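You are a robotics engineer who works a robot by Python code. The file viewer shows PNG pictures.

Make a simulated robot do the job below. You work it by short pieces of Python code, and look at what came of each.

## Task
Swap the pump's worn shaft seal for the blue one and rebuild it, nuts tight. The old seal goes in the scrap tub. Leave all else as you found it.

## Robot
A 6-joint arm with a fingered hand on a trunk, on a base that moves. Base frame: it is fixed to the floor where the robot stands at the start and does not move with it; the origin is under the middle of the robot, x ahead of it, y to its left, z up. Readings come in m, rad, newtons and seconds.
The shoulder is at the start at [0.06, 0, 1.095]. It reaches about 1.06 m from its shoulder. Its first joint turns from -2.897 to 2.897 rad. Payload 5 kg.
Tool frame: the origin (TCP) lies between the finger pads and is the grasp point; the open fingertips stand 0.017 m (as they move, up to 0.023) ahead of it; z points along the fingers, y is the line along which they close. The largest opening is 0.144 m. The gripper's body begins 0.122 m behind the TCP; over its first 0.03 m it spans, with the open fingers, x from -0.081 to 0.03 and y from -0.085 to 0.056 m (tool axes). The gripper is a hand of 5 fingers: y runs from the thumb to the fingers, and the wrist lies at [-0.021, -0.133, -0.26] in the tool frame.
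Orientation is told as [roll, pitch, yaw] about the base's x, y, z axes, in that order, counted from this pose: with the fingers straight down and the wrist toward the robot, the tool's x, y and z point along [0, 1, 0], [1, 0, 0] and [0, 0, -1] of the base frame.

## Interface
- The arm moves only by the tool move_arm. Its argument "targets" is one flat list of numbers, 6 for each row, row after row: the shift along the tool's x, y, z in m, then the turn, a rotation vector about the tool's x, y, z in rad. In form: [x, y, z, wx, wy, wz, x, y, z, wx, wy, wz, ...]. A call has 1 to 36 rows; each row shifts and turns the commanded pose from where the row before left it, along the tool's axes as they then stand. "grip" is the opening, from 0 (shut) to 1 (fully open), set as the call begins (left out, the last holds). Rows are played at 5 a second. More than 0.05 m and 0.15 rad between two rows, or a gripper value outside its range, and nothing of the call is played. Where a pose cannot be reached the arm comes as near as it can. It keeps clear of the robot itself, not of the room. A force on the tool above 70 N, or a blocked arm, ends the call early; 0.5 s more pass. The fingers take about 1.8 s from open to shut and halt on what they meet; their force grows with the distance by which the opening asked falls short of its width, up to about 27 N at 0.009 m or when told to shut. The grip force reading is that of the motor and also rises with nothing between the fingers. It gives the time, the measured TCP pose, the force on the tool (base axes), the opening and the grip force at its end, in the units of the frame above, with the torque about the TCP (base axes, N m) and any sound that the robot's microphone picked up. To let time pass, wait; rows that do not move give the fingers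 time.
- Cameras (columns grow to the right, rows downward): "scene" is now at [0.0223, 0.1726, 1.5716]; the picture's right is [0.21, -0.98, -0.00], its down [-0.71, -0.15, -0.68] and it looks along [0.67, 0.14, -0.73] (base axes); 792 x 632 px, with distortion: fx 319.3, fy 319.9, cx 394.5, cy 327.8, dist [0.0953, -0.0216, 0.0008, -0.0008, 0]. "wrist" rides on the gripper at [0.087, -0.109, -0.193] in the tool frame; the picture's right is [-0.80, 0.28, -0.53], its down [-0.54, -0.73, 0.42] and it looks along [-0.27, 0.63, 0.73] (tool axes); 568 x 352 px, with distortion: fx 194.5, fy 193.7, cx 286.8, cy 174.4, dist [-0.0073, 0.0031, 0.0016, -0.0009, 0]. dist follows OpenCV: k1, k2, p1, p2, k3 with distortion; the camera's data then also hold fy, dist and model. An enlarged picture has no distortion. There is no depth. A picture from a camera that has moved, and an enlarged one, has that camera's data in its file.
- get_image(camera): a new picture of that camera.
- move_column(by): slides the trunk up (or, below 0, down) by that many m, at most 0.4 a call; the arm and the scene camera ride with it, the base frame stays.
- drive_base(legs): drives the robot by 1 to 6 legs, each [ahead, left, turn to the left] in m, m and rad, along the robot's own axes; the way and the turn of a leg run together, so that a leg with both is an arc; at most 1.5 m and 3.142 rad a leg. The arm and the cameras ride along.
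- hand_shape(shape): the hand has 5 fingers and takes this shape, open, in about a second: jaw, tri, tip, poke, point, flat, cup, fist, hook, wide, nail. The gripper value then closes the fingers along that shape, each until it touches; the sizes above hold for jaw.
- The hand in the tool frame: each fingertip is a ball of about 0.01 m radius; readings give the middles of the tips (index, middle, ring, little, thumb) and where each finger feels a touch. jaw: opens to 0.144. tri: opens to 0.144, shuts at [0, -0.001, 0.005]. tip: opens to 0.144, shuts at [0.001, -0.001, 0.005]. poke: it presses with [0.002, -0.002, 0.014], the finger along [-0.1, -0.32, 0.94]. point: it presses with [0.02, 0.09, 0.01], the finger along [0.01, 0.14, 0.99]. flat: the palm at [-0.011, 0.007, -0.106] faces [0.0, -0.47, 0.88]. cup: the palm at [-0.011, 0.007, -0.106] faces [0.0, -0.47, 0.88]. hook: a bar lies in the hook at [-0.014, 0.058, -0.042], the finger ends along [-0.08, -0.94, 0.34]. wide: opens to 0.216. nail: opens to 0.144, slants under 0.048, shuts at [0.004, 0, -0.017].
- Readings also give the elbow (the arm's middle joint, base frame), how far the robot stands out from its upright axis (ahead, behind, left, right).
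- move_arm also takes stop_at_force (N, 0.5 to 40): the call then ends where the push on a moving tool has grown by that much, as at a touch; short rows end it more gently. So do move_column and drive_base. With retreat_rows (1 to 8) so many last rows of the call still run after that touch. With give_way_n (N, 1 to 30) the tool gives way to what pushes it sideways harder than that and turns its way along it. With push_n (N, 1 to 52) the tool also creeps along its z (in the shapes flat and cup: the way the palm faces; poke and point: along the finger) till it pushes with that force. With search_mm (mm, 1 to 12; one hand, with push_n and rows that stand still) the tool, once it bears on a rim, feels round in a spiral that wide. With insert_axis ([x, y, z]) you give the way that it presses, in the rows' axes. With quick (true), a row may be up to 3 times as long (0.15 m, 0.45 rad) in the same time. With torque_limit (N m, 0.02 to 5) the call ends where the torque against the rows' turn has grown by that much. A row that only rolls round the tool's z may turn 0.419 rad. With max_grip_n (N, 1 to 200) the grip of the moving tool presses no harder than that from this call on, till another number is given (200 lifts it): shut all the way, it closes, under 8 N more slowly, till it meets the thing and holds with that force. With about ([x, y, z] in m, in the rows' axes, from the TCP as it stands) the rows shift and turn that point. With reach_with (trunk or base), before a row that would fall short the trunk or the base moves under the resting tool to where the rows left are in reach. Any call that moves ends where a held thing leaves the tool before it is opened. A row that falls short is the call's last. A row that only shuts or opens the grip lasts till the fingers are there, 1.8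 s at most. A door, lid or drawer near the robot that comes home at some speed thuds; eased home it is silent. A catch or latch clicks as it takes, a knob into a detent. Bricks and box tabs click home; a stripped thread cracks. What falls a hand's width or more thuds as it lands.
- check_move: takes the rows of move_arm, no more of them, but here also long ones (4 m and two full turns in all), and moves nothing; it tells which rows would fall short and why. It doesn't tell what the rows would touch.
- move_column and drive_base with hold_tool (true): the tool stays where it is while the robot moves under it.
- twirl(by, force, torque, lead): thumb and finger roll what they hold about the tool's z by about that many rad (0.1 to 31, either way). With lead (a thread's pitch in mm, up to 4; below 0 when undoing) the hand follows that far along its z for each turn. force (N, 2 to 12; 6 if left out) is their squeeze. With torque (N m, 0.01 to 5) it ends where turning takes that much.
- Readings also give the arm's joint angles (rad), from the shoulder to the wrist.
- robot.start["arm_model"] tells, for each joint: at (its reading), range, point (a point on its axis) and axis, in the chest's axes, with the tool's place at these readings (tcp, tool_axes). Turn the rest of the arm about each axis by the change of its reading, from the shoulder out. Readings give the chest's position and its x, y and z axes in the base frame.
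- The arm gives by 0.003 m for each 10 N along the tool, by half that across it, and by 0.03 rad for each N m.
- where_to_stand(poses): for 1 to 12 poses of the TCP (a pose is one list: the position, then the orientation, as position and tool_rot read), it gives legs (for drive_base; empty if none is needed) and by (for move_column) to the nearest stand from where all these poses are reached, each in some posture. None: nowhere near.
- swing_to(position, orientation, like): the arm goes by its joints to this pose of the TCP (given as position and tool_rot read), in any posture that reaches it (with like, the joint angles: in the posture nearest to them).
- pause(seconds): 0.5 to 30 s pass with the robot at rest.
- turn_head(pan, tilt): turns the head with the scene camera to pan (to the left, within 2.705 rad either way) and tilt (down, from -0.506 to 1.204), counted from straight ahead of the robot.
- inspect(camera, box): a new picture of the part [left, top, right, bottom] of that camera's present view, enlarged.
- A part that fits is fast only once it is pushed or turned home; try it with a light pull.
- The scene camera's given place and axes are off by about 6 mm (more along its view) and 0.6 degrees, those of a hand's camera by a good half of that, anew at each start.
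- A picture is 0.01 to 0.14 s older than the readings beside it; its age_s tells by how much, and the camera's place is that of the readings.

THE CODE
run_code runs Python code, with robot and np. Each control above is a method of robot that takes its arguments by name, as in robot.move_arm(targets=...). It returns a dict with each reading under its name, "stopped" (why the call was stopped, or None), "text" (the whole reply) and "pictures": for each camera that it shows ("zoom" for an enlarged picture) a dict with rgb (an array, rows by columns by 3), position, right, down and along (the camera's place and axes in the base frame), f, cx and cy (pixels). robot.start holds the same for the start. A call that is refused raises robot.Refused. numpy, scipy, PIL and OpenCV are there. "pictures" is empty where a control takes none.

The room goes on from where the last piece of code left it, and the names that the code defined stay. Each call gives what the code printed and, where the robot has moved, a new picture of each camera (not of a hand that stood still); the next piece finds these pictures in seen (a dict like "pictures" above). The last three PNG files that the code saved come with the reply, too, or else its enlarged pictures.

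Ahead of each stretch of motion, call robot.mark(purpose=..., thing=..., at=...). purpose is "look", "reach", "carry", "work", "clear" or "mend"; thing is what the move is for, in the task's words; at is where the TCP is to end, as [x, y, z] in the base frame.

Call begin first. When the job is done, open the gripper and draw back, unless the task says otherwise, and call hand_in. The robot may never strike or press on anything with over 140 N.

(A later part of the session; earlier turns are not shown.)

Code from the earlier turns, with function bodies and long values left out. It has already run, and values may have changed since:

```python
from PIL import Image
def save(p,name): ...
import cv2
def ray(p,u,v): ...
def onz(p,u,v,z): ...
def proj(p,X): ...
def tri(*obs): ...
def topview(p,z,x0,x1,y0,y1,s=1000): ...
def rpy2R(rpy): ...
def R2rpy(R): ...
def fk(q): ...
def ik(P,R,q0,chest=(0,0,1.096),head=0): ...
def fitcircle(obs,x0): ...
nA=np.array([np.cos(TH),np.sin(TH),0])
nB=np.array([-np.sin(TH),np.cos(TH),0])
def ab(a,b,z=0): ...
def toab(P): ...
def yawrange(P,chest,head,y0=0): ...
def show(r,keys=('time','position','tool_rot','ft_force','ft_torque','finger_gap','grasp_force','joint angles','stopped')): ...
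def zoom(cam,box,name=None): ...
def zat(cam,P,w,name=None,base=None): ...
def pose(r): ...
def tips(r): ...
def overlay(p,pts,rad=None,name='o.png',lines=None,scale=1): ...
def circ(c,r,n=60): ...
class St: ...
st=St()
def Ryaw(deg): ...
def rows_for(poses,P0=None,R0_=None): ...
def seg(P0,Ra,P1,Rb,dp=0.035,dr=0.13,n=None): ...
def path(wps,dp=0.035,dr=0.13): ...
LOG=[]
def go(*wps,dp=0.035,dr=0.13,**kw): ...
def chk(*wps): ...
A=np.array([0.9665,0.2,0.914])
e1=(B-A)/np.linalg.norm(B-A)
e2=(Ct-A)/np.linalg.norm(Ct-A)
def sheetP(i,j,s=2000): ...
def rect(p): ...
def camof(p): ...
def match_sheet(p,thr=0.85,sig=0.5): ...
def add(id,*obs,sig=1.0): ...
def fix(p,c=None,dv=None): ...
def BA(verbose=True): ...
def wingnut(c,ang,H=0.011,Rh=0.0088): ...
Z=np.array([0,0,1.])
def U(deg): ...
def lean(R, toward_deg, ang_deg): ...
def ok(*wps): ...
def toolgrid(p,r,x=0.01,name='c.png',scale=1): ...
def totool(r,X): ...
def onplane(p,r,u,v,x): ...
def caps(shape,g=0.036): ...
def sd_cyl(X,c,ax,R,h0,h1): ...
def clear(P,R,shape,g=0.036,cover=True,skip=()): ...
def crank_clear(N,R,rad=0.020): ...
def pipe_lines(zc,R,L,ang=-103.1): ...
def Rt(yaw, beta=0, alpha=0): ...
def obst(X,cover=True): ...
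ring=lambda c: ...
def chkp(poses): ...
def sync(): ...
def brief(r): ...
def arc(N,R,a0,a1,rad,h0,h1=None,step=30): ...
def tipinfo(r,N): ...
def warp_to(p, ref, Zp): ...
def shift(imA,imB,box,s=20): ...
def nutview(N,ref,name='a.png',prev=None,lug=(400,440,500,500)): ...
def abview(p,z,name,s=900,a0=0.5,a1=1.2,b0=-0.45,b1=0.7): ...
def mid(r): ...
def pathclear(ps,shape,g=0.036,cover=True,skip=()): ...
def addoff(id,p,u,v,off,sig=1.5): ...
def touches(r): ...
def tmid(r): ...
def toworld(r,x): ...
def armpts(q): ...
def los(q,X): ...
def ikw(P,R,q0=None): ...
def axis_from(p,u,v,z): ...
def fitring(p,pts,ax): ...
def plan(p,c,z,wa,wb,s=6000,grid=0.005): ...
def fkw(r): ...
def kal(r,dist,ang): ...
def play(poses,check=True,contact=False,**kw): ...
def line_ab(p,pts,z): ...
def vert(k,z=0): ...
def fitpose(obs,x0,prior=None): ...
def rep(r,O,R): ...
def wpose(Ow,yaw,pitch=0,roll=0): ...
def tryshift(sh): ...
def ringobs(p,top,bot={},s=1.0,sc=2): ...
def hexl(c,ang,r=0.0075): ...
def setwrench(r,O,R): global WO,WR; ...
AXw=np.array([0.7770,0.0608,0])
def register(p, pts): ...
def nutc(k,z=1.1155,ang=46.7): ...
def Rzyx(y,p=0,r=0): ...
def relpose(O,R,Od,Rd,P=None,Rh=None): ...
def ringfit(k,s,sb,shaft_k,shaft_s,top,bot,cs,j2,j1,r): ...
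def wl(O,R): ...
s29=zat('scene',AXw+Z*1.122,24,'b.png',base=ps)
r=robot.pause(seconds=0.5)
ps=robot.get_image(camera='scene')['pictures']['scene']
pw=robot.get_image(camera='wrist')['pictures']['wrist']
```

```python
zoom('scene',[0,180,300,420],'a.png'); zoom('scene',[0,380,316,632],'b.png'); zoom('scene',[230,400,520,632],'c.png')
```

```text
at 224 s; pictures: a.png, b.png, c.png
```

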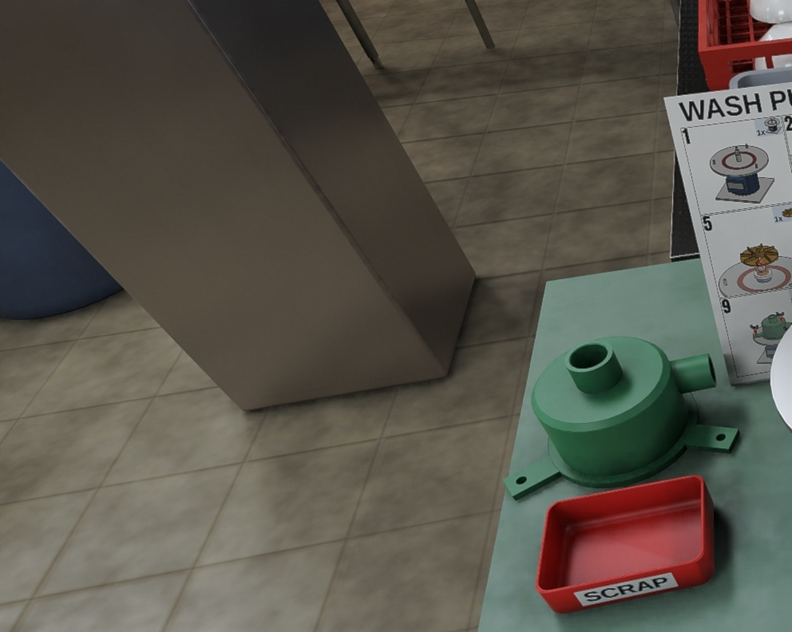

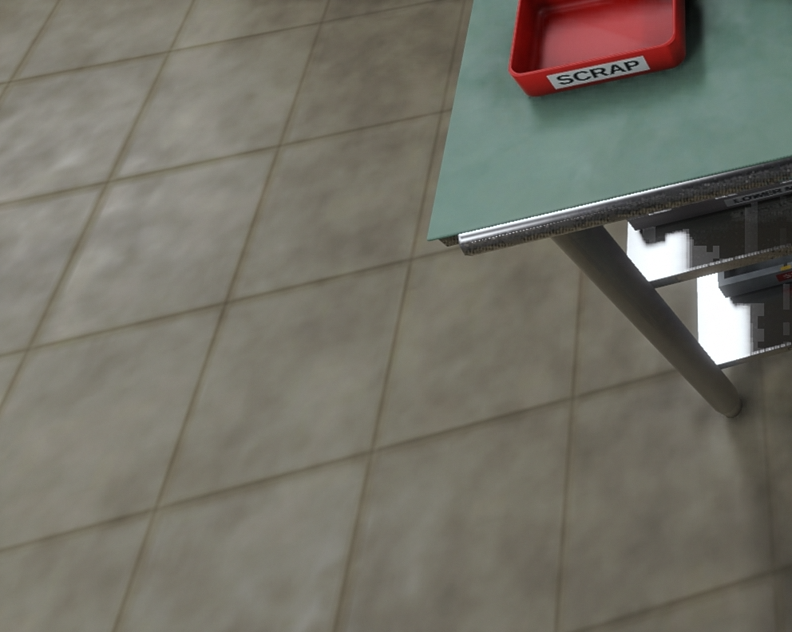

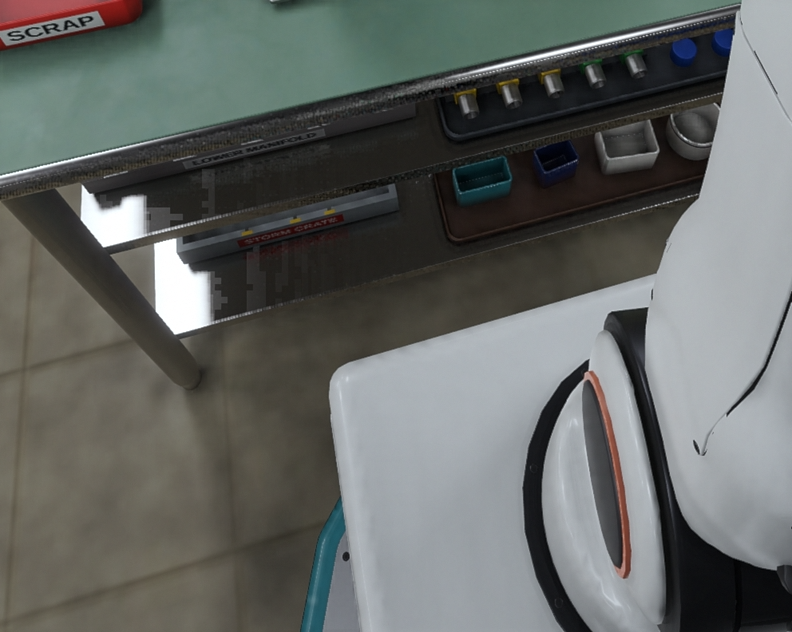

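```python
sync()
Pl=ab(0.83,-0.06,1.04); Rl=Ryaw(35)
print(clear(Pl,Rl,'tri',0.03,cover=False), toab(Pl+Rl@np.array([0.087,-0.109,-0.193])))
robot.mark(purpose='mend',thing='wrench',at=[float(x) for x in Pl])
r=go((st.P-nB*0.03+Z*0.005,Ryaw(-2),0.02),(Pl,Rl,0.03),grip=0.2); brief(r)
pw=robot.get_image(camera='wrist')['pictures']['wrist']
Image.fromarray(cv2.resize(pw['rgb'],None,fx=2.5,fy=2.5,interpolation=cv2.INTER_CUBIC)).save('b.png')
```

```text
(0.1062, 'sheet') [ 0.6925 -0.083 ]
t 226.3 P [0.7943, -0.2476, 1.0402] rot [ 0.1 -0.3 35.1] F [1.0, -0.6, 0.2] T [0.05, 0.02, 0.0] gap 0.027 gf 0.1 stop None []
at 226 s; pictures: scene, wrist, b.png
```

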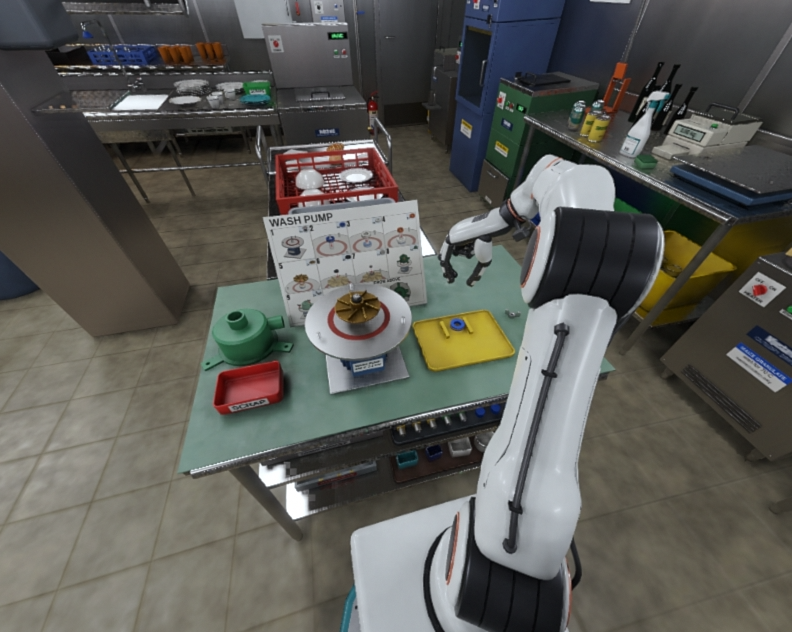

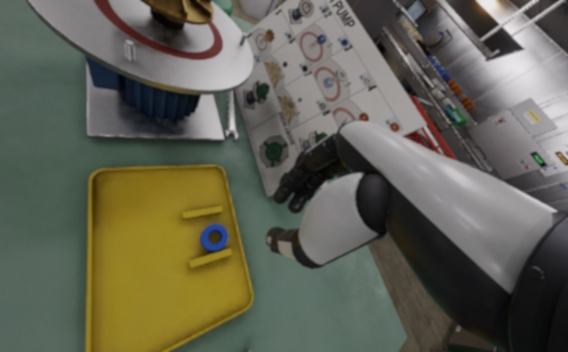

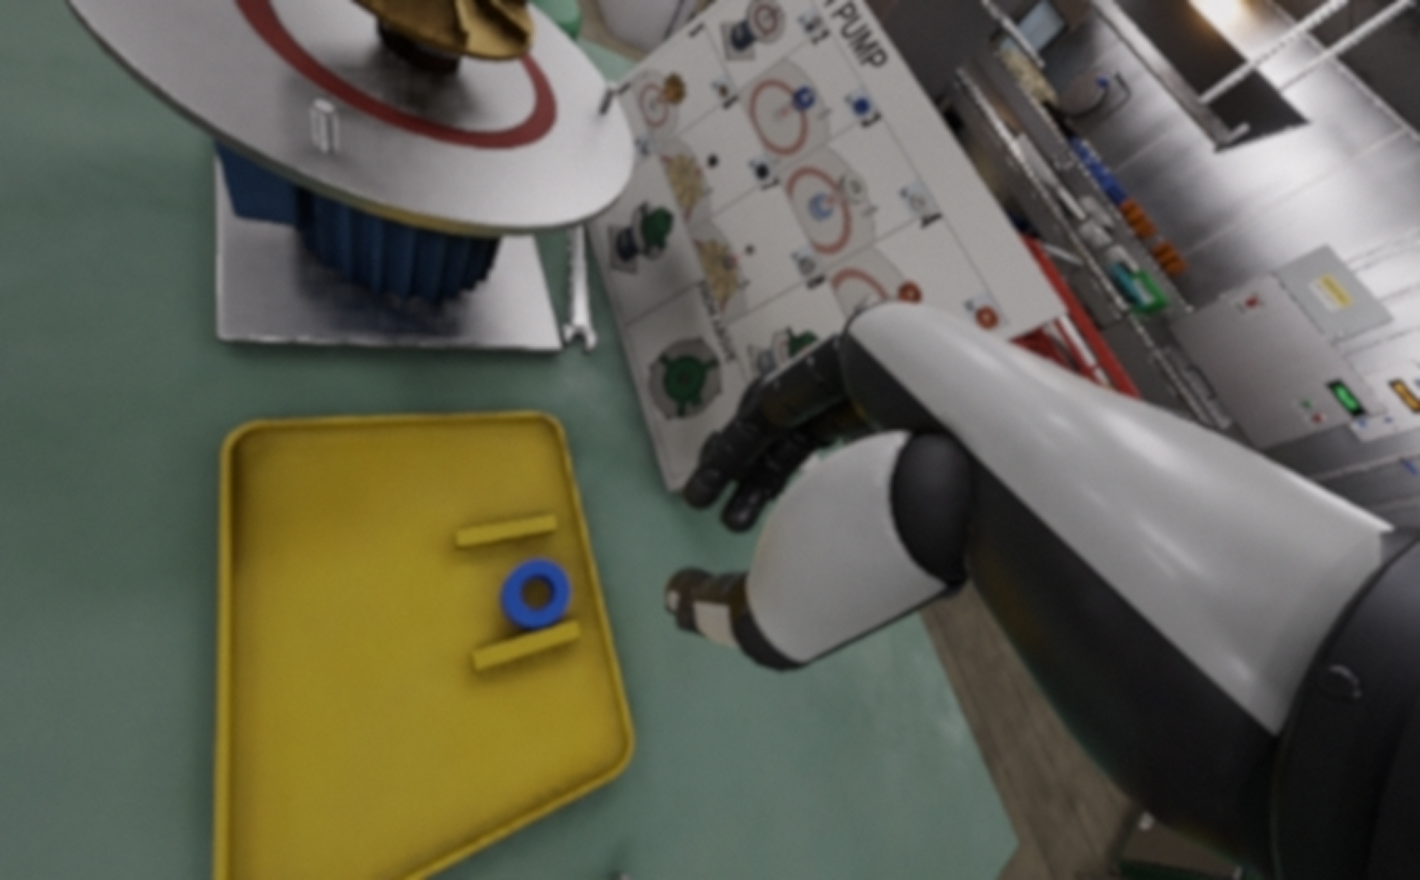

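```python
k16=zoom('wrist',[180,75,300,149],'a.png'); k17=zoom('wrist',[60,20,330,187],'b.png')
Image.fromarray(cv2.resize(k16['rgb'],None,fx=2,fy=2,interpolation=cv2.INTER_CUBIC)).save('a.png')
Image.fromarray(cv2.resize(k17['rgb'],None,fx=2,fy=2,interpolation=cv2.INTER_CUBIC)).save('b.png')
s32=zoom('scene',[300,190,480,410],'c.png')
```

```text
at 226 s; pictures: a.png, b.png, c.png
```

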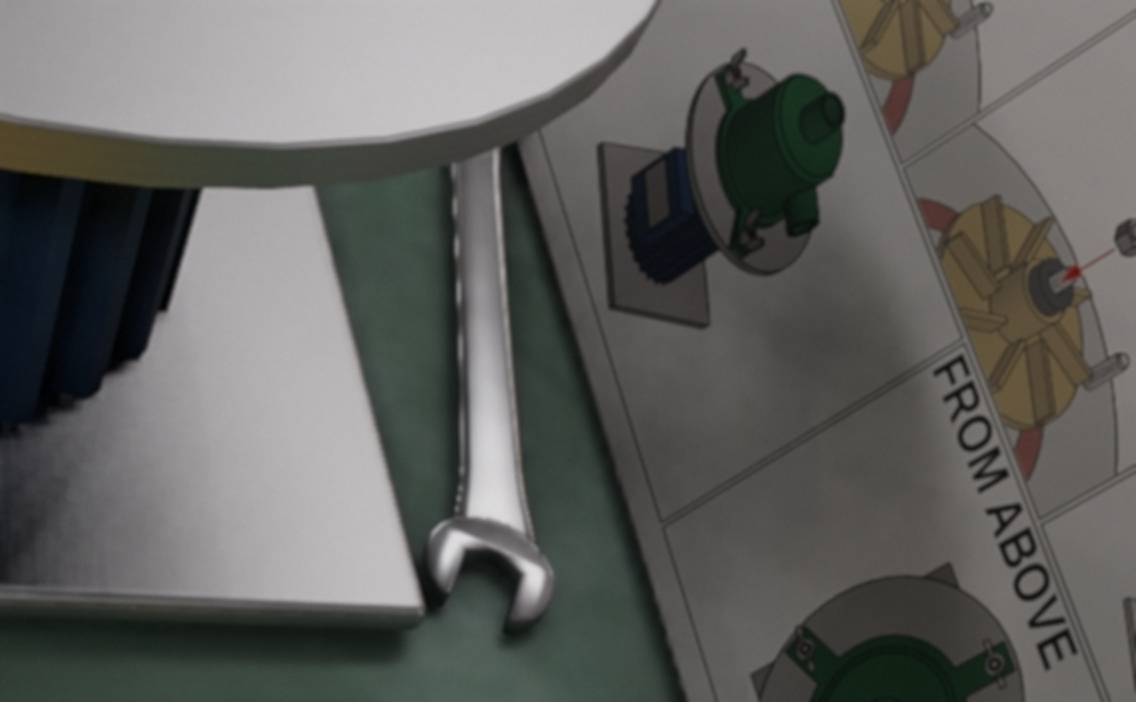

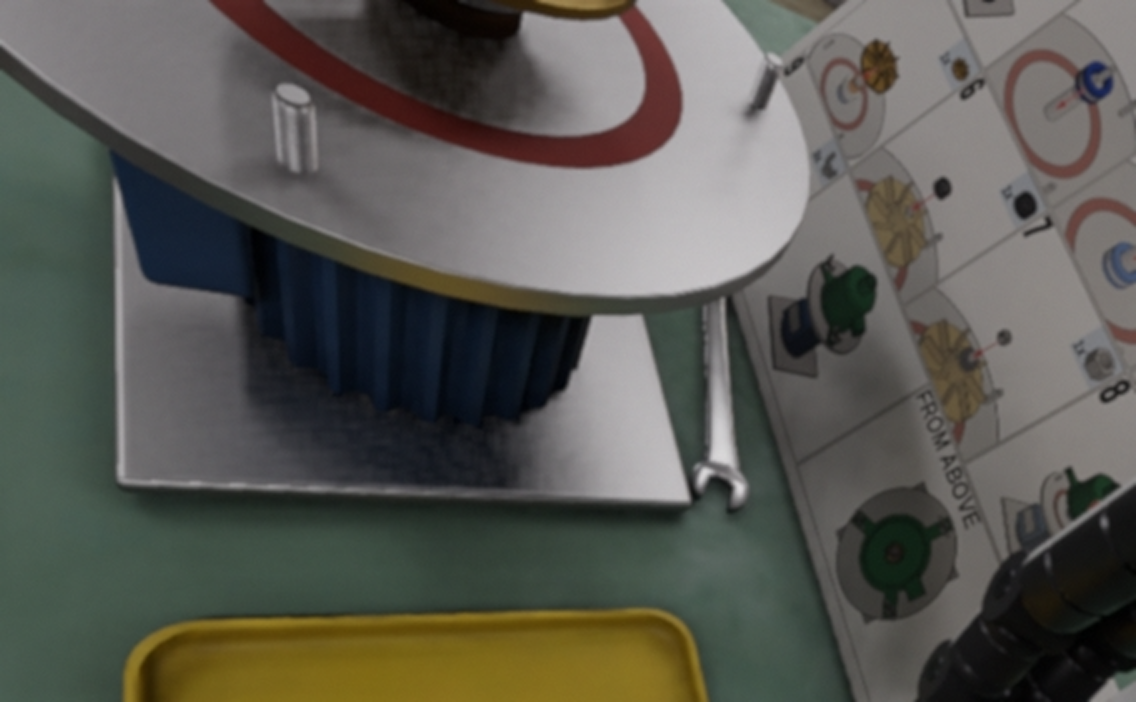

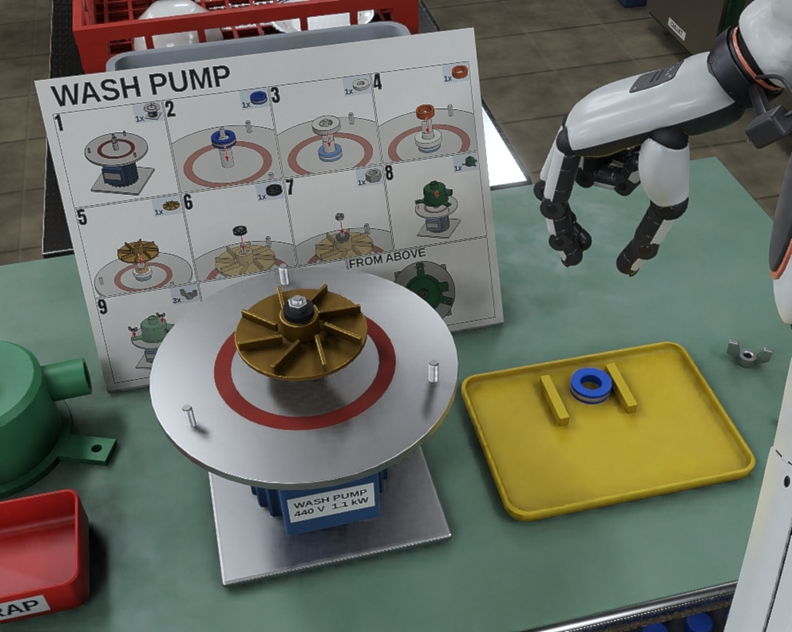

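```python
K=fix(k16); K2=fix(k17)
def o2(p,u,v,z): return toab(onz(p,u/2,v/2,z)).round(4)
print('jaw tips',o2(K,445,595,0.9055),o2(K,517,620,0.9055),'throat',o2(K,490,548,0.9055),'head start',o2(K,495,522,0.9055),'handle far',o2(K,476,160,0.906), 'head edges',o2(K,430,555,0.9055),o2(K,552,580,0.9055))
print('foot corner',o2(K,422,608,0.9075),o2(K,422,625,0.8995),o2(K,316,188,0.9075),o2(K2,120,482,0.9075))
print('sheet foot',o2(K,510,145,0.8995),o2(K,680,700,0.8995))
print('tray',o2(K2,670,612,0.913),o2(K2,704,700,0.913),o2(K2,180,622,0.913))
print('sheet',toab(A),A,e1,e2,e2@nA)
for r_ in LOG[::-1]:
    if r_.get('shape')=='point': print(r_['fingertips']); break
print(robot.start['arm_model'])
```

```text
jaw tips [0.8495 0.1425] [0.8648 0.1365] throat [0.8634 0.1559] head start [0.8665 0.1632] handle far [0.8901 0.2764] head edges [0.8486 0.1531] [0.8764 0.1478]
foot corner [0.8425 0.1376] [0.8452 0.1385] [0.8448 0.2558] [0.6441 0.1386]
sheet foot [0.9054 0.2914] [0.9035 0.119 ]
tray [0.817  0.0749] [0.822  0.0315] [0.6577 0.0811]
sheet [0.896  0.4139] [0.9665 0.2    0.914 ] [-0.2103 -0.9776  0.    ] [ 0.4948 -0.1089  0.8622] 0.5065897221137795
[[0.0193, 0.0887, -0.0003], [-0.0143, -0.0101, -0.0814], [-0.0351, -0.0138, -0.0887], [-0.0523, -0.0138, -0.0954], [0.0251, 0.0436, -0.0376]]
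{'at': [0.98925, -0.14137, 0.0, 1.61775, 0.08465, 1.56573, -1.49732], 'range': [[-2.86234, 2.86234], [-1.46608, 2.05949], [0.0, 0.0], [0.03491, 2.56563], [-2.86234, 2.86234], [-2.86234, 2.86234], [-3.00197, 3.00197]], 'point': [[0.0598, 0.0003, -0.1714], [0.0598, 0.0003, 0.0003], [0.0515, 0.0128, 0.1053], [0.0536, 0.0097, 0.356], [0.1233, -0.0964, 0.4074], [0.2759, -0.3285, 0.4338], [0.318, -0.3285, 0.3779]], 'axis': [[0.0002, -0.0003, -1.0], [0.8356, 0.5493, 0.0], [0.0, 0.0, 0.0], [0.8356, 0.5493, 0.0], [0.5468, -0.8319, 0.0947], [0.9907, 0.0637, 0.1203], [0.6019, -0.0006, -0.7986]], 'slides': [False, False, False, False, False, False, False], 'tcp': [0.4092, -0.3074, 0.1736], 'tool_axes': [[0.0, 1.0, -0.0007], [1.0, 0.0, 0.0001], [0.0001, -0.0007, -1.0]]}
at 226 s; pictures: none, as the robot has not moved
```

```python
for r_ in LOG:
    if r_['time']>172:
        t=r_.get('touch'); ft=r_['fingertips']
        print(r_['time'],r_['shape'],r_['position'],np.degrees(r_['tool_rot']).round(0),'gap',r_['finger_gap'],'gf',r_['grasp_force'],'F',r_['ft_force'],'| tips',ft[0],ft[4],'| touch',None if not t else (t[0],t[1],t[4]),(r_['stopped'] or '')[:30])
```

```text
172.9 tri [0.7409, -0.0392, 1.1796] [ 0. -0. 10.] gap 0.0726 gf 0.1 F [-0.2, -0.5, 0.3] | tips [0.012, 0.0467, 0.0045] [0.0, -0.0485, 0.0041] | touch None 
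176.8 nail [0.6457, -0.2048, 0.9478] [ -0.   0. -15.] gap 0.0253 gf 0.0 F [-1.0, 0.3, -0.1] | tips [0.0037, 0.0224, -0.016] [0.0034, -0.024, -0.0178] | touch None 
178.3 nail [0.6751, -0.2045, 0.952] [  0. -11. -15.] gap 0.0716 gf 0.0 F [-0.1, 0.6, -0.2] | tips [0.0004, 0.0452, 0.005] [0.0, -0.0458, 0.0031] | touch None 
180.4 nail [0.6769, -0.2051, 0.9297] [  0. -11. -15.] gap 0.0716 gf 0.0 F [0.7, -0.4, 1.1] | tips [0.0004, 0.0452, 0.005] [-0.0021, -0.0453, 0.0026] | touch (None, None, [0.0037, -0.0512, 0.0159]) stopped in row 7: the force on
182.5 nail [0.7113, -0.2112, 0.9307] [  0. -11. -15.] gap 0.0711 gf 0.0 F [-0.7, 1.0, 1.3] | tips [0.0004, 0.0452, 0.005] [-0.0021, -0.0453, 0.0026] | touch (None, None, [-0.002, -0.0428, 0.0132]) 
183.7 nail [0.677, -0.2076, 0.9392] [  0.  -0. -15.] gap 0.0715 gf 0.0 F [0.7, -0.5, 0.3] | tips [0.0004, 0.0452, 0.005] [0.0009, -0.0457, 0.0026] | touch None 
185.2 nail [0.6783, -0.2156, 0.9201] [ -0.   0. -16.] gap 0.0271 gf 3.1 F [0.0, 0.4, -0.1] | tips [0.0027, 0.023, -0.0153] [0.0033, -0.0259, -0.0179] | touch None 
187.6 nail [0.6776, -0.2158, 0.899] [ -0.   0. -17.] gap 0.0256 gf 0.0 F [-0.5, 0.1, -0.1] | tips [0.0029, 0.0227, -0.016] [0.0022, -0.024, -0.0177] | touch ([0.0084, 0.0169, -0.0053], None, None) stopped in row 8: the force on
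189.8 nail [0.678, -0.2158, 0.8986] [ -0.   0. -17.] gap 0.0064 gf 5.4 F [-0.1, 0.3, 5.4] | tips [0.0047, 0.0121, -0.0157] [0.0029, -0.0158, -0.0185] | touch ([0.0031, 0.0048, -0.0085], None, [0.0026, -0.0085, -0.0099]) 
190.5 nail [0.678, -0.2157, 0.8986] [ -0.   0. -17.] gap 0.0064 gf 4.5 F [-0.9, 0.6, 3.8] | tips [0.0047, 0.0121, -0.0157] [0.0029, -0.0158, -0.0185] | touch ([0.003, 0.0047, -0.0094], None, [0.0024, -0.0088, -0.0102]) 
192.0 nail [0.6768, -0.2172, 0.9209] [ -0.   0. -17.] gap 0.0048 gf 5.1 F [-0.4, -0.1, -1.0] | tips [0.0049, 0.0108, -0.0162] [0.0022, -0.0158, -0.0166] | touch ([0.0025, 0.0047, -0.0091], None, [0.002, -0.0092, -0.0072]) 
192.9 nail [0.6773, -0.2174, 0.9213] [ -0.   0. -17.] gap 0.0048 gf 4.7 F [0.1, -0.2, -1.0] | tips [0.005, 0.0124, -0.0154] [0.0022, -0.0158, -0.0166] | touch ([0.0015, 0.0044, -0.0089], None, [0.0017, -0.0096, -0.008]) 
194.0 nail [0.6775, -0.2163, 0.933] [  0.  -0. -17.] gap 0.0048 gf 4.9 F [-0.4, -0.8, -1.4] | tips [0.005, 0.0124, -0.0154] [0.0022, -0.0158, -0.0166] | touch ([0.0031, 0.0052, -0.0085], None, [0.0012, -0.0086, -0.0078]) 
198.4 nail [0.7563, -0.0294, 1.1238] [ 11.   2. -14.] gap 0.0026 gf 5.0 F [-0.3, 0.1, -0.8] | tips [0.0046, 0.0111, -0.0151] [0.0031, -0.0149, -0.0178] | touch ([0.0034, 0.0044, -0.0051], None, [0.0021, -0.0083, -0.0097]) 
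200.4 nail [0.7586, -0.0288, 1.1154] [  8.  -9. -13.] gap 0.0028 gf 4.9 F [-0.6, -0.6, -0.7] | tips [0.0046, 0.0111, -0.0151] [0.0031, -0.0149, -0.0178] | touch ([0.003, 0.0053, -0.0059], None, [0.0024, -0.0084, -0.0088]) 
202.3 nail [0.7554, -0.0284, 1.1057] [  9.  -7. -13.] gap 0.003 gf 8.0 F [-0.3, -0.8, -0.4] | tips [0.0054, 0.0109, -0.0157] [0.0021, -0.0158, -0.0168] | touch ([0.0014, 0.005, -0.0075], None, [0.0022, -0.0087, -0.0067]) 
204.2 nail [0.756, -0.029, 1.1049] [  9.   4. -12.] gap 0.002 gf 21.7 F [-0.9, 0.6, -0.8] | tips [0.004, 0.01, -0.0156] [0.0021, -0.0158, -0.0168] | touch ([0.002, 0.0039, -0.0077], None, [0.0036, -0.0083, -0.0063]) 
205.5 nail [0.7556, -0.0293, 1.1112] [  6.   7. -13.] gap 0.0001 gf 26.7 F [-0.3, -0.4, -1.6] | tips [0.0064, 0.0088, -0.0157] [0.0009, -0.0159, -0.0169] | touch ([0.0029, 0.002, -0.009], None, [0.0008, -0.0102, -0.0058]) 
209.6 nail [0.8373, -0.0474, 1.0568] [  5.  11. -13.] gap 0.0001 gf 26.8 F [-0.4, 0.4, -0.9] | tips [0.0066, 0.0048, -0.0189] [0.0033, -0.0154, -0.0152] | touch ([0.0063, -0.0014, -0.0139], None, [0.004, -0.0085, -0.0054]) 
210.8 nail [0.835, -0.0481, 1.052] [ 5. 11. -7.] gap 0.0001 gf 26.5 F [-0.3, 0.6, -0.7] | tips [0.0066, 0.0048, -0.0189] [0.0033, -0.0154, -0.0152] | touch ([0.006, -0.0015, -0.014], None, [0.0034, -0.0096, -0.0056]) 
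212.4 nail [0.8359, -0.048, 1.0441] [ 5. 12. -7.] gap 0.0001 gf 27.3 F [-0.7, -0.1, 0.0] | tips [0.0071, 0.005, -0.0197] [0.0042, -0.0151, -0.0152] | touch ([0.0065, -0.0018, -0.0143], None, [0.0035, -0.009, -0.005]) stopped in row 6: the force on
214.2 nail [0.8359, -0.0479, 1.0441] [ 5. 12. -7.] gap 0.0301 gf 0.0 F [0.8, -0.4, -0.4] | tips [0.0036, 0.025, -0.0162] [0.0024, -0.026, -0.0184] | touch None 
215.8 nail [0.8286, -0.0735, 1.0892] [-0.  0. -6.] gap 0.0301 gf 0.1 F [0.2, 0.3, 0.3] | tips [0.0036, 0.025, -0.0162] [0.0024, -0.026, -0.0184] | touch None 
218.9 tri [0.8293, -0.0756, 1.0765] [-0. -0. -6.] gap 0.0241 gf 0.3 F [-0.5, -0.5, -0.6] | tips [0.012, 0.02, 0.0061] [-0.0001, -0.0254, 0.004] | touch None 
220.5 tri [0.8326, -0.0749, 1.058] [-0. -0. -6.] gap 0.0216 gf 0.0 F [0.6, -0.1, 0.0] | tips [0.013, 0.021, 0.0051] [-0.0004, -0.0223, 0.0035] | touch None 
222.0 tri [0.8326, -0.0747, 1.0578] [-0. -0. -6.] gap 0.0136 gf 15.2 F [0.2, -0.9, 0.0] | tips [0.0124, 0.017, 0.005] [0.0, -0.0151, 0.0039] | touch ([0.0137, 0.0082, 0.0043], [-0.0134, 0.0109, 0.0054], [-0.0009, -0.0058, 0.0051]) 
222.5 tri [0.8326, -0.0747, 1.0579] [-0. -0. -6.] gap 0.0134 gf 27.6 F [0.1, 0.1, 1.2] | tips [0.0124, 0.017, 0.005] [-0.0004, -0.0137, 0.0033] | touch ([0.0124, 0.0102, 0.0066], [-0.0125, 0.0098, 0.0076], [-0.001, -0.0069, 0.0046]) 
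223.4 tri [0.8315, -0.0761, 1.0605] [-0. -0. -6.] gap 0.0001 gf 0.1 F [-0.4, -0.2, -1.0] | tips [0.0119, 0.0123, 0.0057] [-0.0005, -0.0077, 0.0044] | touch None stopped in row 3: the held thi
226.3 tri [0.7943, -0.2476, 1.0402] [ 0. -0. 35.] gap 0.027 gf 0.1 F [1.0, -0.6, 0.2] | tips [0.0132, 0.0245, 0.0055] [0.0006, -0.0263, 0.0053] | touch None
at 226 s; pictures: none, as the robot has not moved
```

```python
for r_ in LOG[::-1]:
    if r_.get('shape')=='tip' and r_['finger_gap']<0.03: print(r_['finger_gap'],r_['grasp_force'],r_['fingertips'][0],r_['fingertips'][4],r_.get('touch'))
Rn=Ryaw(16.7)
TMn=np.array([0.0005,-0.0012,0.005])
Pn=AXw+Z*1.1180-Rn@TMn; print(Pn)
robot.mark(purpose='reach',thing='impeller nut',at=[float(x) for x in Pn])
r=robot.hand_shape(shape='tip'); st.r=r
wps=[(np.array([0.79,-0.19,1.11]),Ryaw(31),0.03),(np.array([0.783,-0.08,1.155]),Ryaw(23),0.03),(Pn+np.array([0,-0.015,0.03]),Rn,0.025),(Pn+Z*0.014,Rn,0.008)]
print(pathclear(path(wps),'tip',0.1,cover=False))
r=go(*wps,grip=0.026/0.144); brief(r); print(r['fingertips'])
ps=robot.get_image(camera='scene')['pictures']['scene']; pw=robot.get_image(camera='wrist')['pictures']['wrist']
k18=zat('wrist',AXw+Z*1.12,80,None,base=pw); s33=zat('scene',AXw+Z*1.12,36,None,base=ps)
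def tv(p,r,name,scale=1,lines=None):
    overlay(fix(p),[toworld(r,np.array(t)) for t in np.array(r['fingertips'])[[0,4]]],0.0095,name,lines=lines,scale=scale)
Ln=[hexl(AXw+Z*1.1155,46.7),circ(AXw+Z*1.1093,0.012)]
tv(k18,r,'a.png',2,Ln); tv(s33,r,'b.png',1,Ln)
```

```text
0.016 8.0 [0.0015, 0.0151, 0.0049] [0.0001, -0.0192, 0.0034] [[0.0006, 0.009, 0.0067], None, None, None, [0.0013, -0.0099, 0.005]]
0.016 8.2 [0.0015, 0.0151, 0.0049] [0.0001, -0.0192, 0.0034] [[-0.0005, 0.0077, 0.004], None, None, None, [0.0017, -0.0102, 0.0049]]
0.016 7.6 [0.0015, 0.0151, 0.0049] [0.0001, -0.0192, 0.0034] [[0.0007, 0.0085, 0.005], None, None, None, [0.0011, -0.0096, 0.0042]]
0.016 8.2 [0.0015, 0.0151, 0.0049] [0.0001, -0.0192, 0.0034] [[0.0012, 0.0083, 0.0042], None, None, None, [0.0019, -0.0098, 0.005]]
0.011 8.3 [0.0014, 0.0124, 0.006] [0.0001, -0.019, 0.0047] [[0.0009, 0.0069, 0.0072], None, None, None, [0.0005, -0.0111, 0.0044]]
0.0105 7.9 [0.0014, 0.0124, 0.006] [0.0013, -0.0204, 0.0043] [[0.0017, 0.0063, 0.0063], None, None, None, [0.0009, -0.0104, 0.0038]]
0.0107 7.7 [0.0012, 0.0146, 0.0061] [0.0005, -0.0192, 0.004] [[0.0026, 0.006, 0.0063], None, None, None, [0.0003, -0.0103, 0.0044]]
0.0107 7.7 [0.0012, 0.0146, 0.0061] [0.0005, -0.0192, 0.004] [[0.0023, 0.0067, 0.0055], None, None, None, [0.0004, -0.0111, 0.0038]]
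0.0103 7.7 [0.0024, 0.0137, 0.006] [0.0008, -0.0184, 0.0046] [[0.0008, 0.0061, 0.0056], None, None, None, [0.0021, -0.0103, 0.0055]]
0.0103 7.9 [0.0024, 0.0122, 0.0065] [0.0, -0.0185, 0.0041] [[0.0011, 0.0058, 0.0065], None, None, None, [0.001, -0.0109, 0.0044]]
0.0102 8.1 [0.0024, 0.0122, 0.0065] [0.0, -0.0185, 0.0041] [[0.0002, 0.0067, 0.0059], None, None, None, [0.0007, -0.0103, 0.005]]
0.0102 8.1 [0.0024, 0.0122, 0.0065] [0.0001, -0.0196, 0.0035] [[0.0007, 0.0059, 0.0064], None, None, None, [0.0014, -0.0111, 0.0048]]
[0.7783 0.0607 1.123 ]
(0.0719, 'plate')
t 231.8 P [0.7794, 0.0622, 1.1363] rot [-0.2  0.3 16.5] F [-1.3, -0.4, 0.4] T [0.0, -0.01, -0.02] gap 0.0257 gf 0.0 stop None []
[[-0.0006, 0.0219, 0.0051], [-0.0126, -0.005, -0.0677], [-0.0348, -0.01, -0.0792], [-0.0508, -0.0122, -0.0879], [0.0002, -0.0235, 0.0041]]
at 232 s; pictures: scene, wrist, a.png, b.png
```

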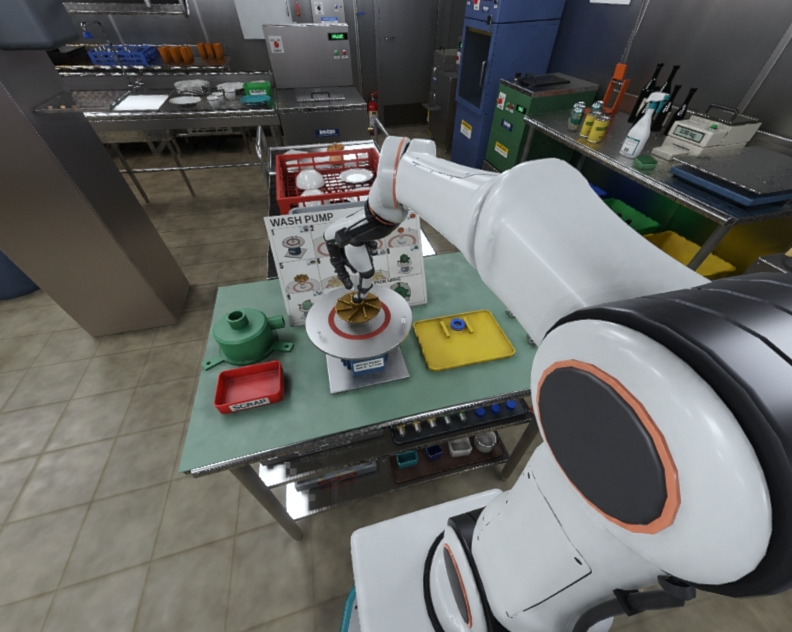

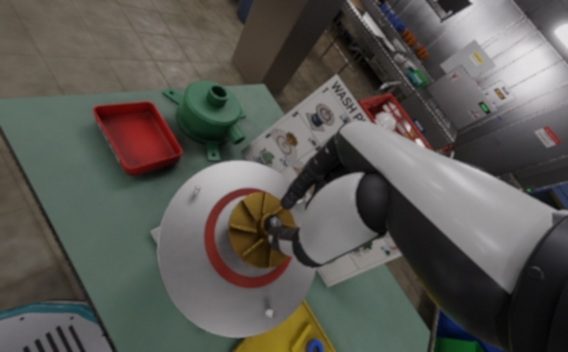

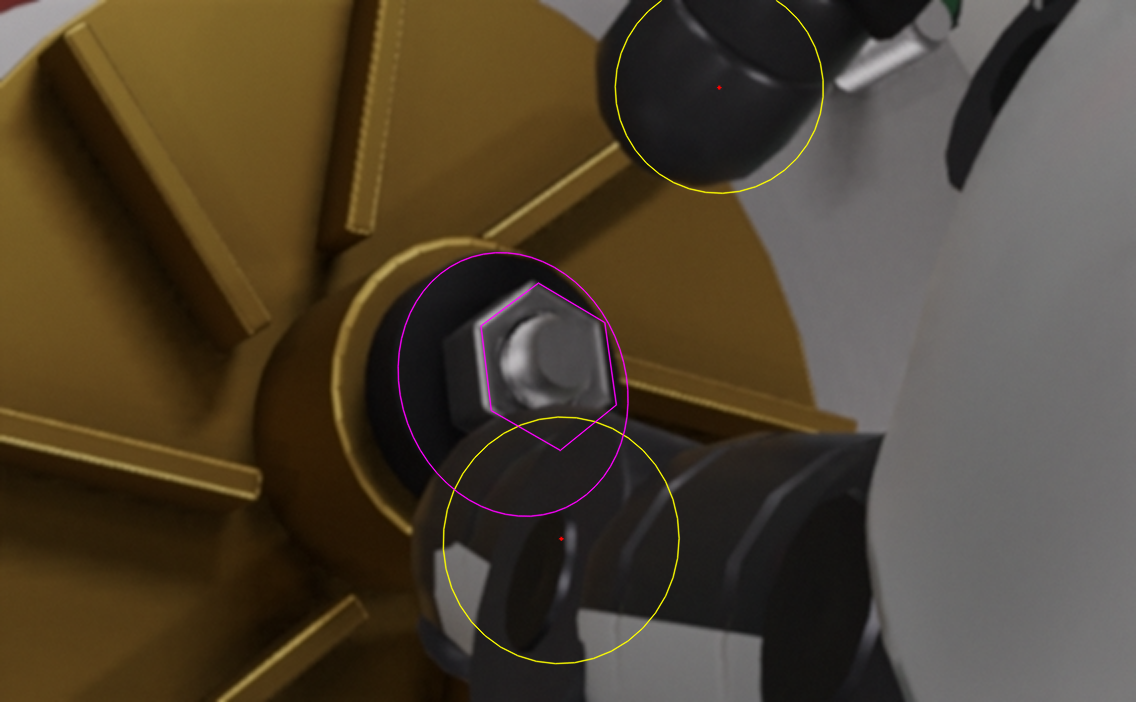

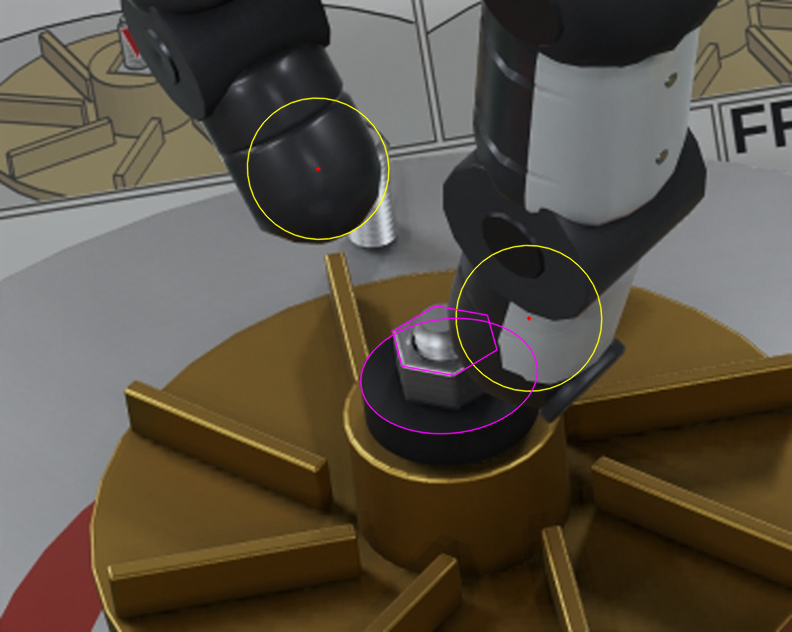

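```python
Pm,Rm=pose(r)
d=AXw+Z*1.1180-(Pm+Rm@np.array([0.0008,-0.0010,0.0048]))+np.array([0,0.0003,0]); print(d,st.P,Pm)
r=go((st.P+d,Rn,0.005),stop_at_force=3); brief(r)
robot.mark(purpose='work',thing='impeller nut',at=[float(x) for x in st.P])
r=robot.twirl(by=-1.2,force=12,torque=1.0,lead=-1.25); st.r=r; LOG.append(r); brief(r); print(r['fingertips'])
ps=robot.get_image(camera='scene')['pictures']['scene']; pw=robot.get_image(camera='wrist')['pictures']['wrist']
k19=zat('wrist',AXw+Z*1.12,60,None,base=pw); s34=zat('scene',AXw+Z*1.12,30,None,base=ps)
tv(k19,r,'a.png',2,Ln); tv(s34,r,'b.png',1,Ln)
```

```text
[-0.0012 -0.0016 -0.0135] [0.7793 0.0621 1.1363] [0.7794 0.0622 1.1363]
t 233.3 P [0.7787, 0.0605, 1.1243] rot [-0.2  0.2 16.5] F [0.8, 0.5, -0.8] T [0.01, 0.01, -0.02] gap 0.0257 gf 0.0 stop None []
t 240.9 P [0.7789, 0.0599, 1.1291] rot [ 0.1  0.1 85.5] F [0.4, 0.4, 0.8] T [-0.02, 0.0, 0.0] gap 0.011 gf 0.1 stop None ['mean force: [-0.08, -0.29, 0.75]', 'fingers rolled: -1.204', 'strokes: 2']
[[0.0004, 0.0158, 0.0062], [-0.0126, -0.005, -0.0677], [-0.0357, -0.0107, -0.0782], [-0.0508, -0.0122, -0.0879], [-0.0002, -0.0173, 0.0037]]
at 241 s; pictures: scene, wrist, a.png, b.png
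```

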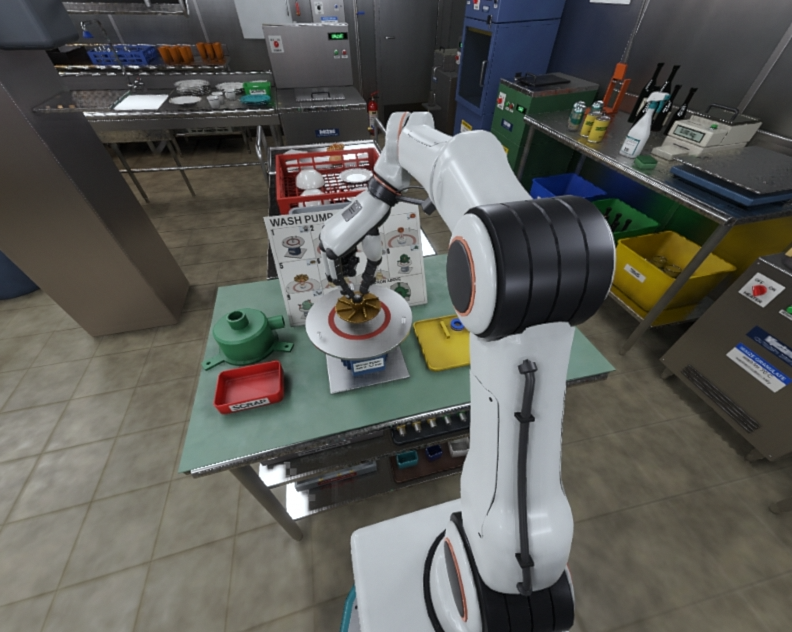

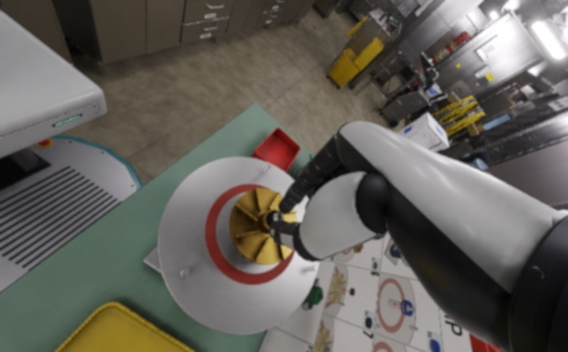

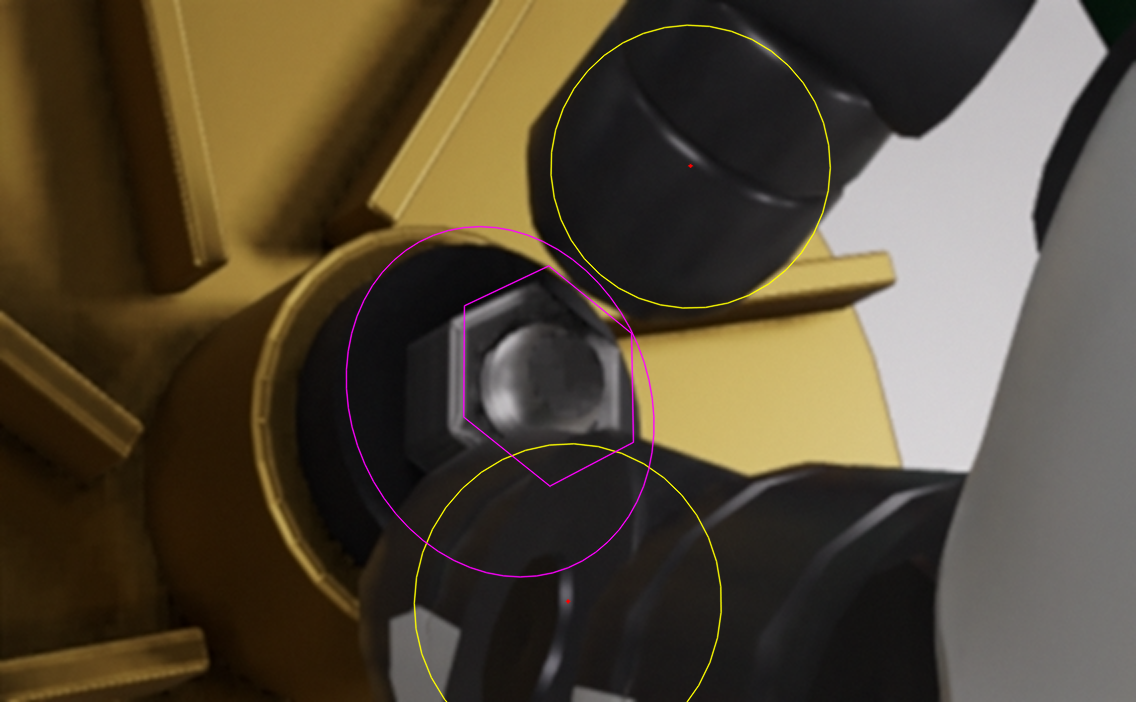

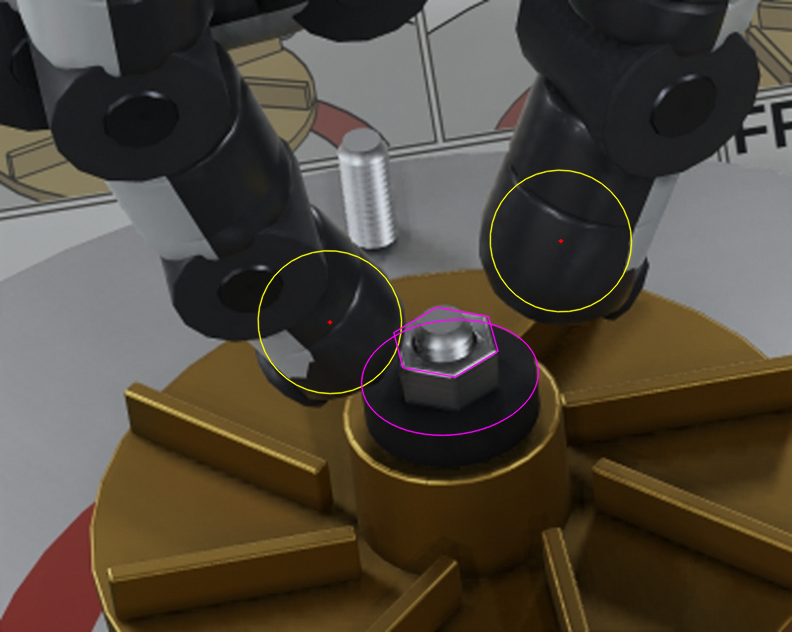

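```python
s35=zat('scene',AXw+Z*1.122,24)
B=warp_to(fix(s35),fix(s29),1.105)
print('hub',shift(s29['rgb'],B,(350,450,560,560)),'nut',shift(s29['rgb'],B,(385,345,500,400)))
a=s29['rgb'][280:520,330:580]; b=B[280:520,330:580]
Image.fromarray(cv2.resize(np.hstack([a,b]),None,fx=3,fy=3,interpolation=cv2.INTER_CUBIC)).save('a.png')
```

```text
hub (array([-0.5374,  0.4723]), np.float32(0.9318712)) nut (array([1.7614, 0.4524]), np.float32(0.7948178))
at 241 s; pictures: a.png
```

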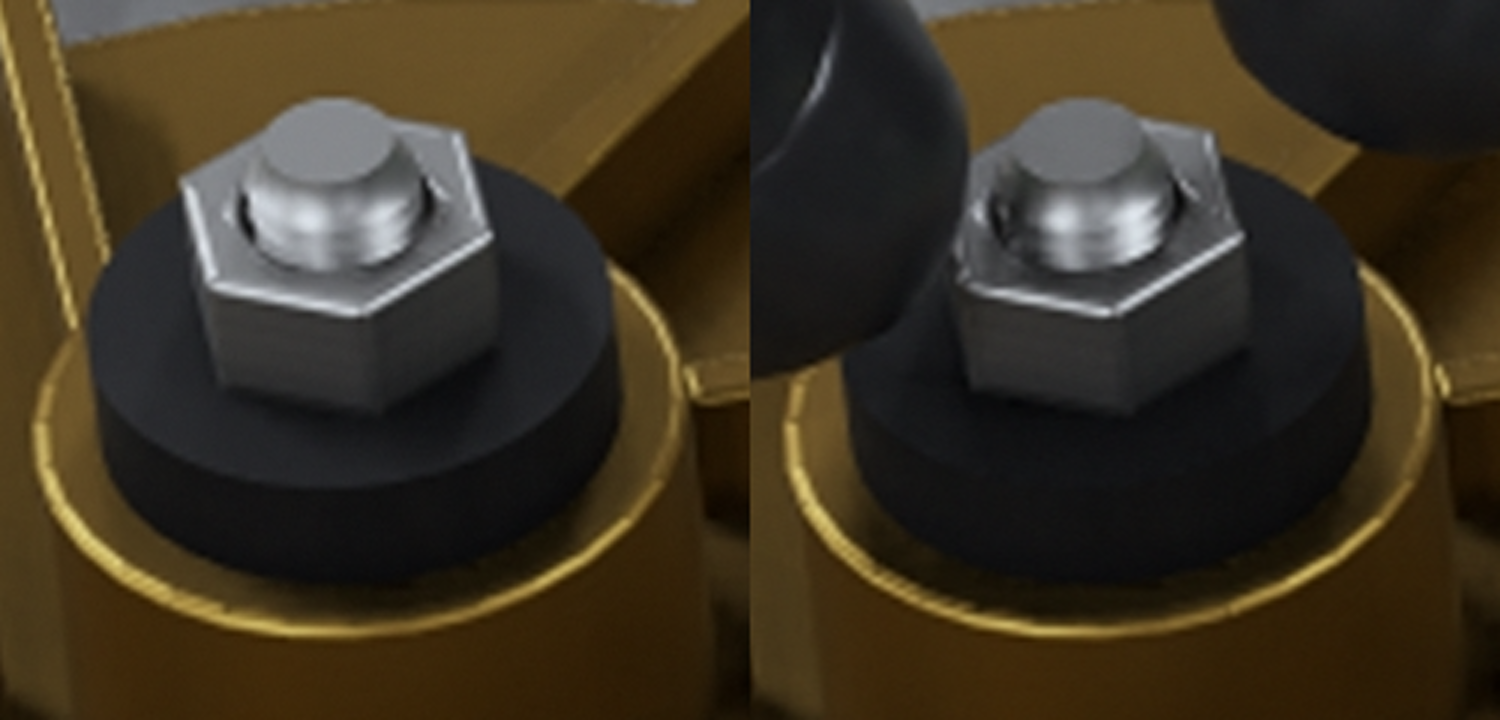

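```python
sync()
# nut place in this reading's frame, from the wrist picture
K=fix(k19); c=onz(K,540/2,378/2,1.1175); print(c)
Pn2=np.array([AXw[0],AXw[1]+0.0003,1.1168])-Rn@np.array([0.001,-0.001,0.0052])
robot.mark(purpose='work',thing='impeller nut',at=[float(x) for x in Pn2])
r=play(seg(st.P,st.R,Pn2+Z*0.002,Rn,n=10),grip=0.026/0.144); brief(r)
r=go((Pn2,Rn,0.002),stop_at_force=3); brief(r)
r=play([(st.P,st.R)]*3,grip=0,max_grip_n=200,contact=True,check=False); brief(r); print(r['fingertips'])
k20=zat('wrist',AXw+Z*1.12,60); s36=zat('scene',AXw+Z*1.12,30)
tv(k20,r,'a.png',2,Ln); tv(s36,r,'b.png',1,Ln)
```

```text
[0.7756 0.0592 1.1175]
t 244.0 P [0.7771, 0.0593, 1.1239] rot [-0.1 -0.2 16.8] F [0.3, 0.1, 0.5] T [0.02, 0.01, 0.01] gap 0.0268 gf 0.0 stop None []
t 244.9 P [0.778, 0.0603, 1.1216] rot [ 0.2  0.1 16.8] F [0.0, 0.9, -0.5] T [-0.01, -0.01, -0.01] gap 0.0268 gf 0.0 stop None []
t 246.6 P [0.7778, 0.06, 1.1225] rot [ 0.2  0.1 16.8] F [-1.9, -1.2, 1.7] T [-0.02, 0.03, 0.02] gap 0.0123 gf 5.5 stop None ['mean force: [-0.46, 0.09, 0.33]', 'touch: [[0.0018, 0.0099, 0.0118], -, -, -, [0.0002, -0.007, 0.0075]]']
[[0.0025, 0.0105, 0.0043], [-0.0113, -0.0049, -0.0738], [-0.0359, -0.0105, -0.0838], [-0.0516, -0.01, -0.0916], [-0.0006, -0.0144, 0.0026]]
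at 247 s; pictures: scene, wrist, a.png, b.png
```

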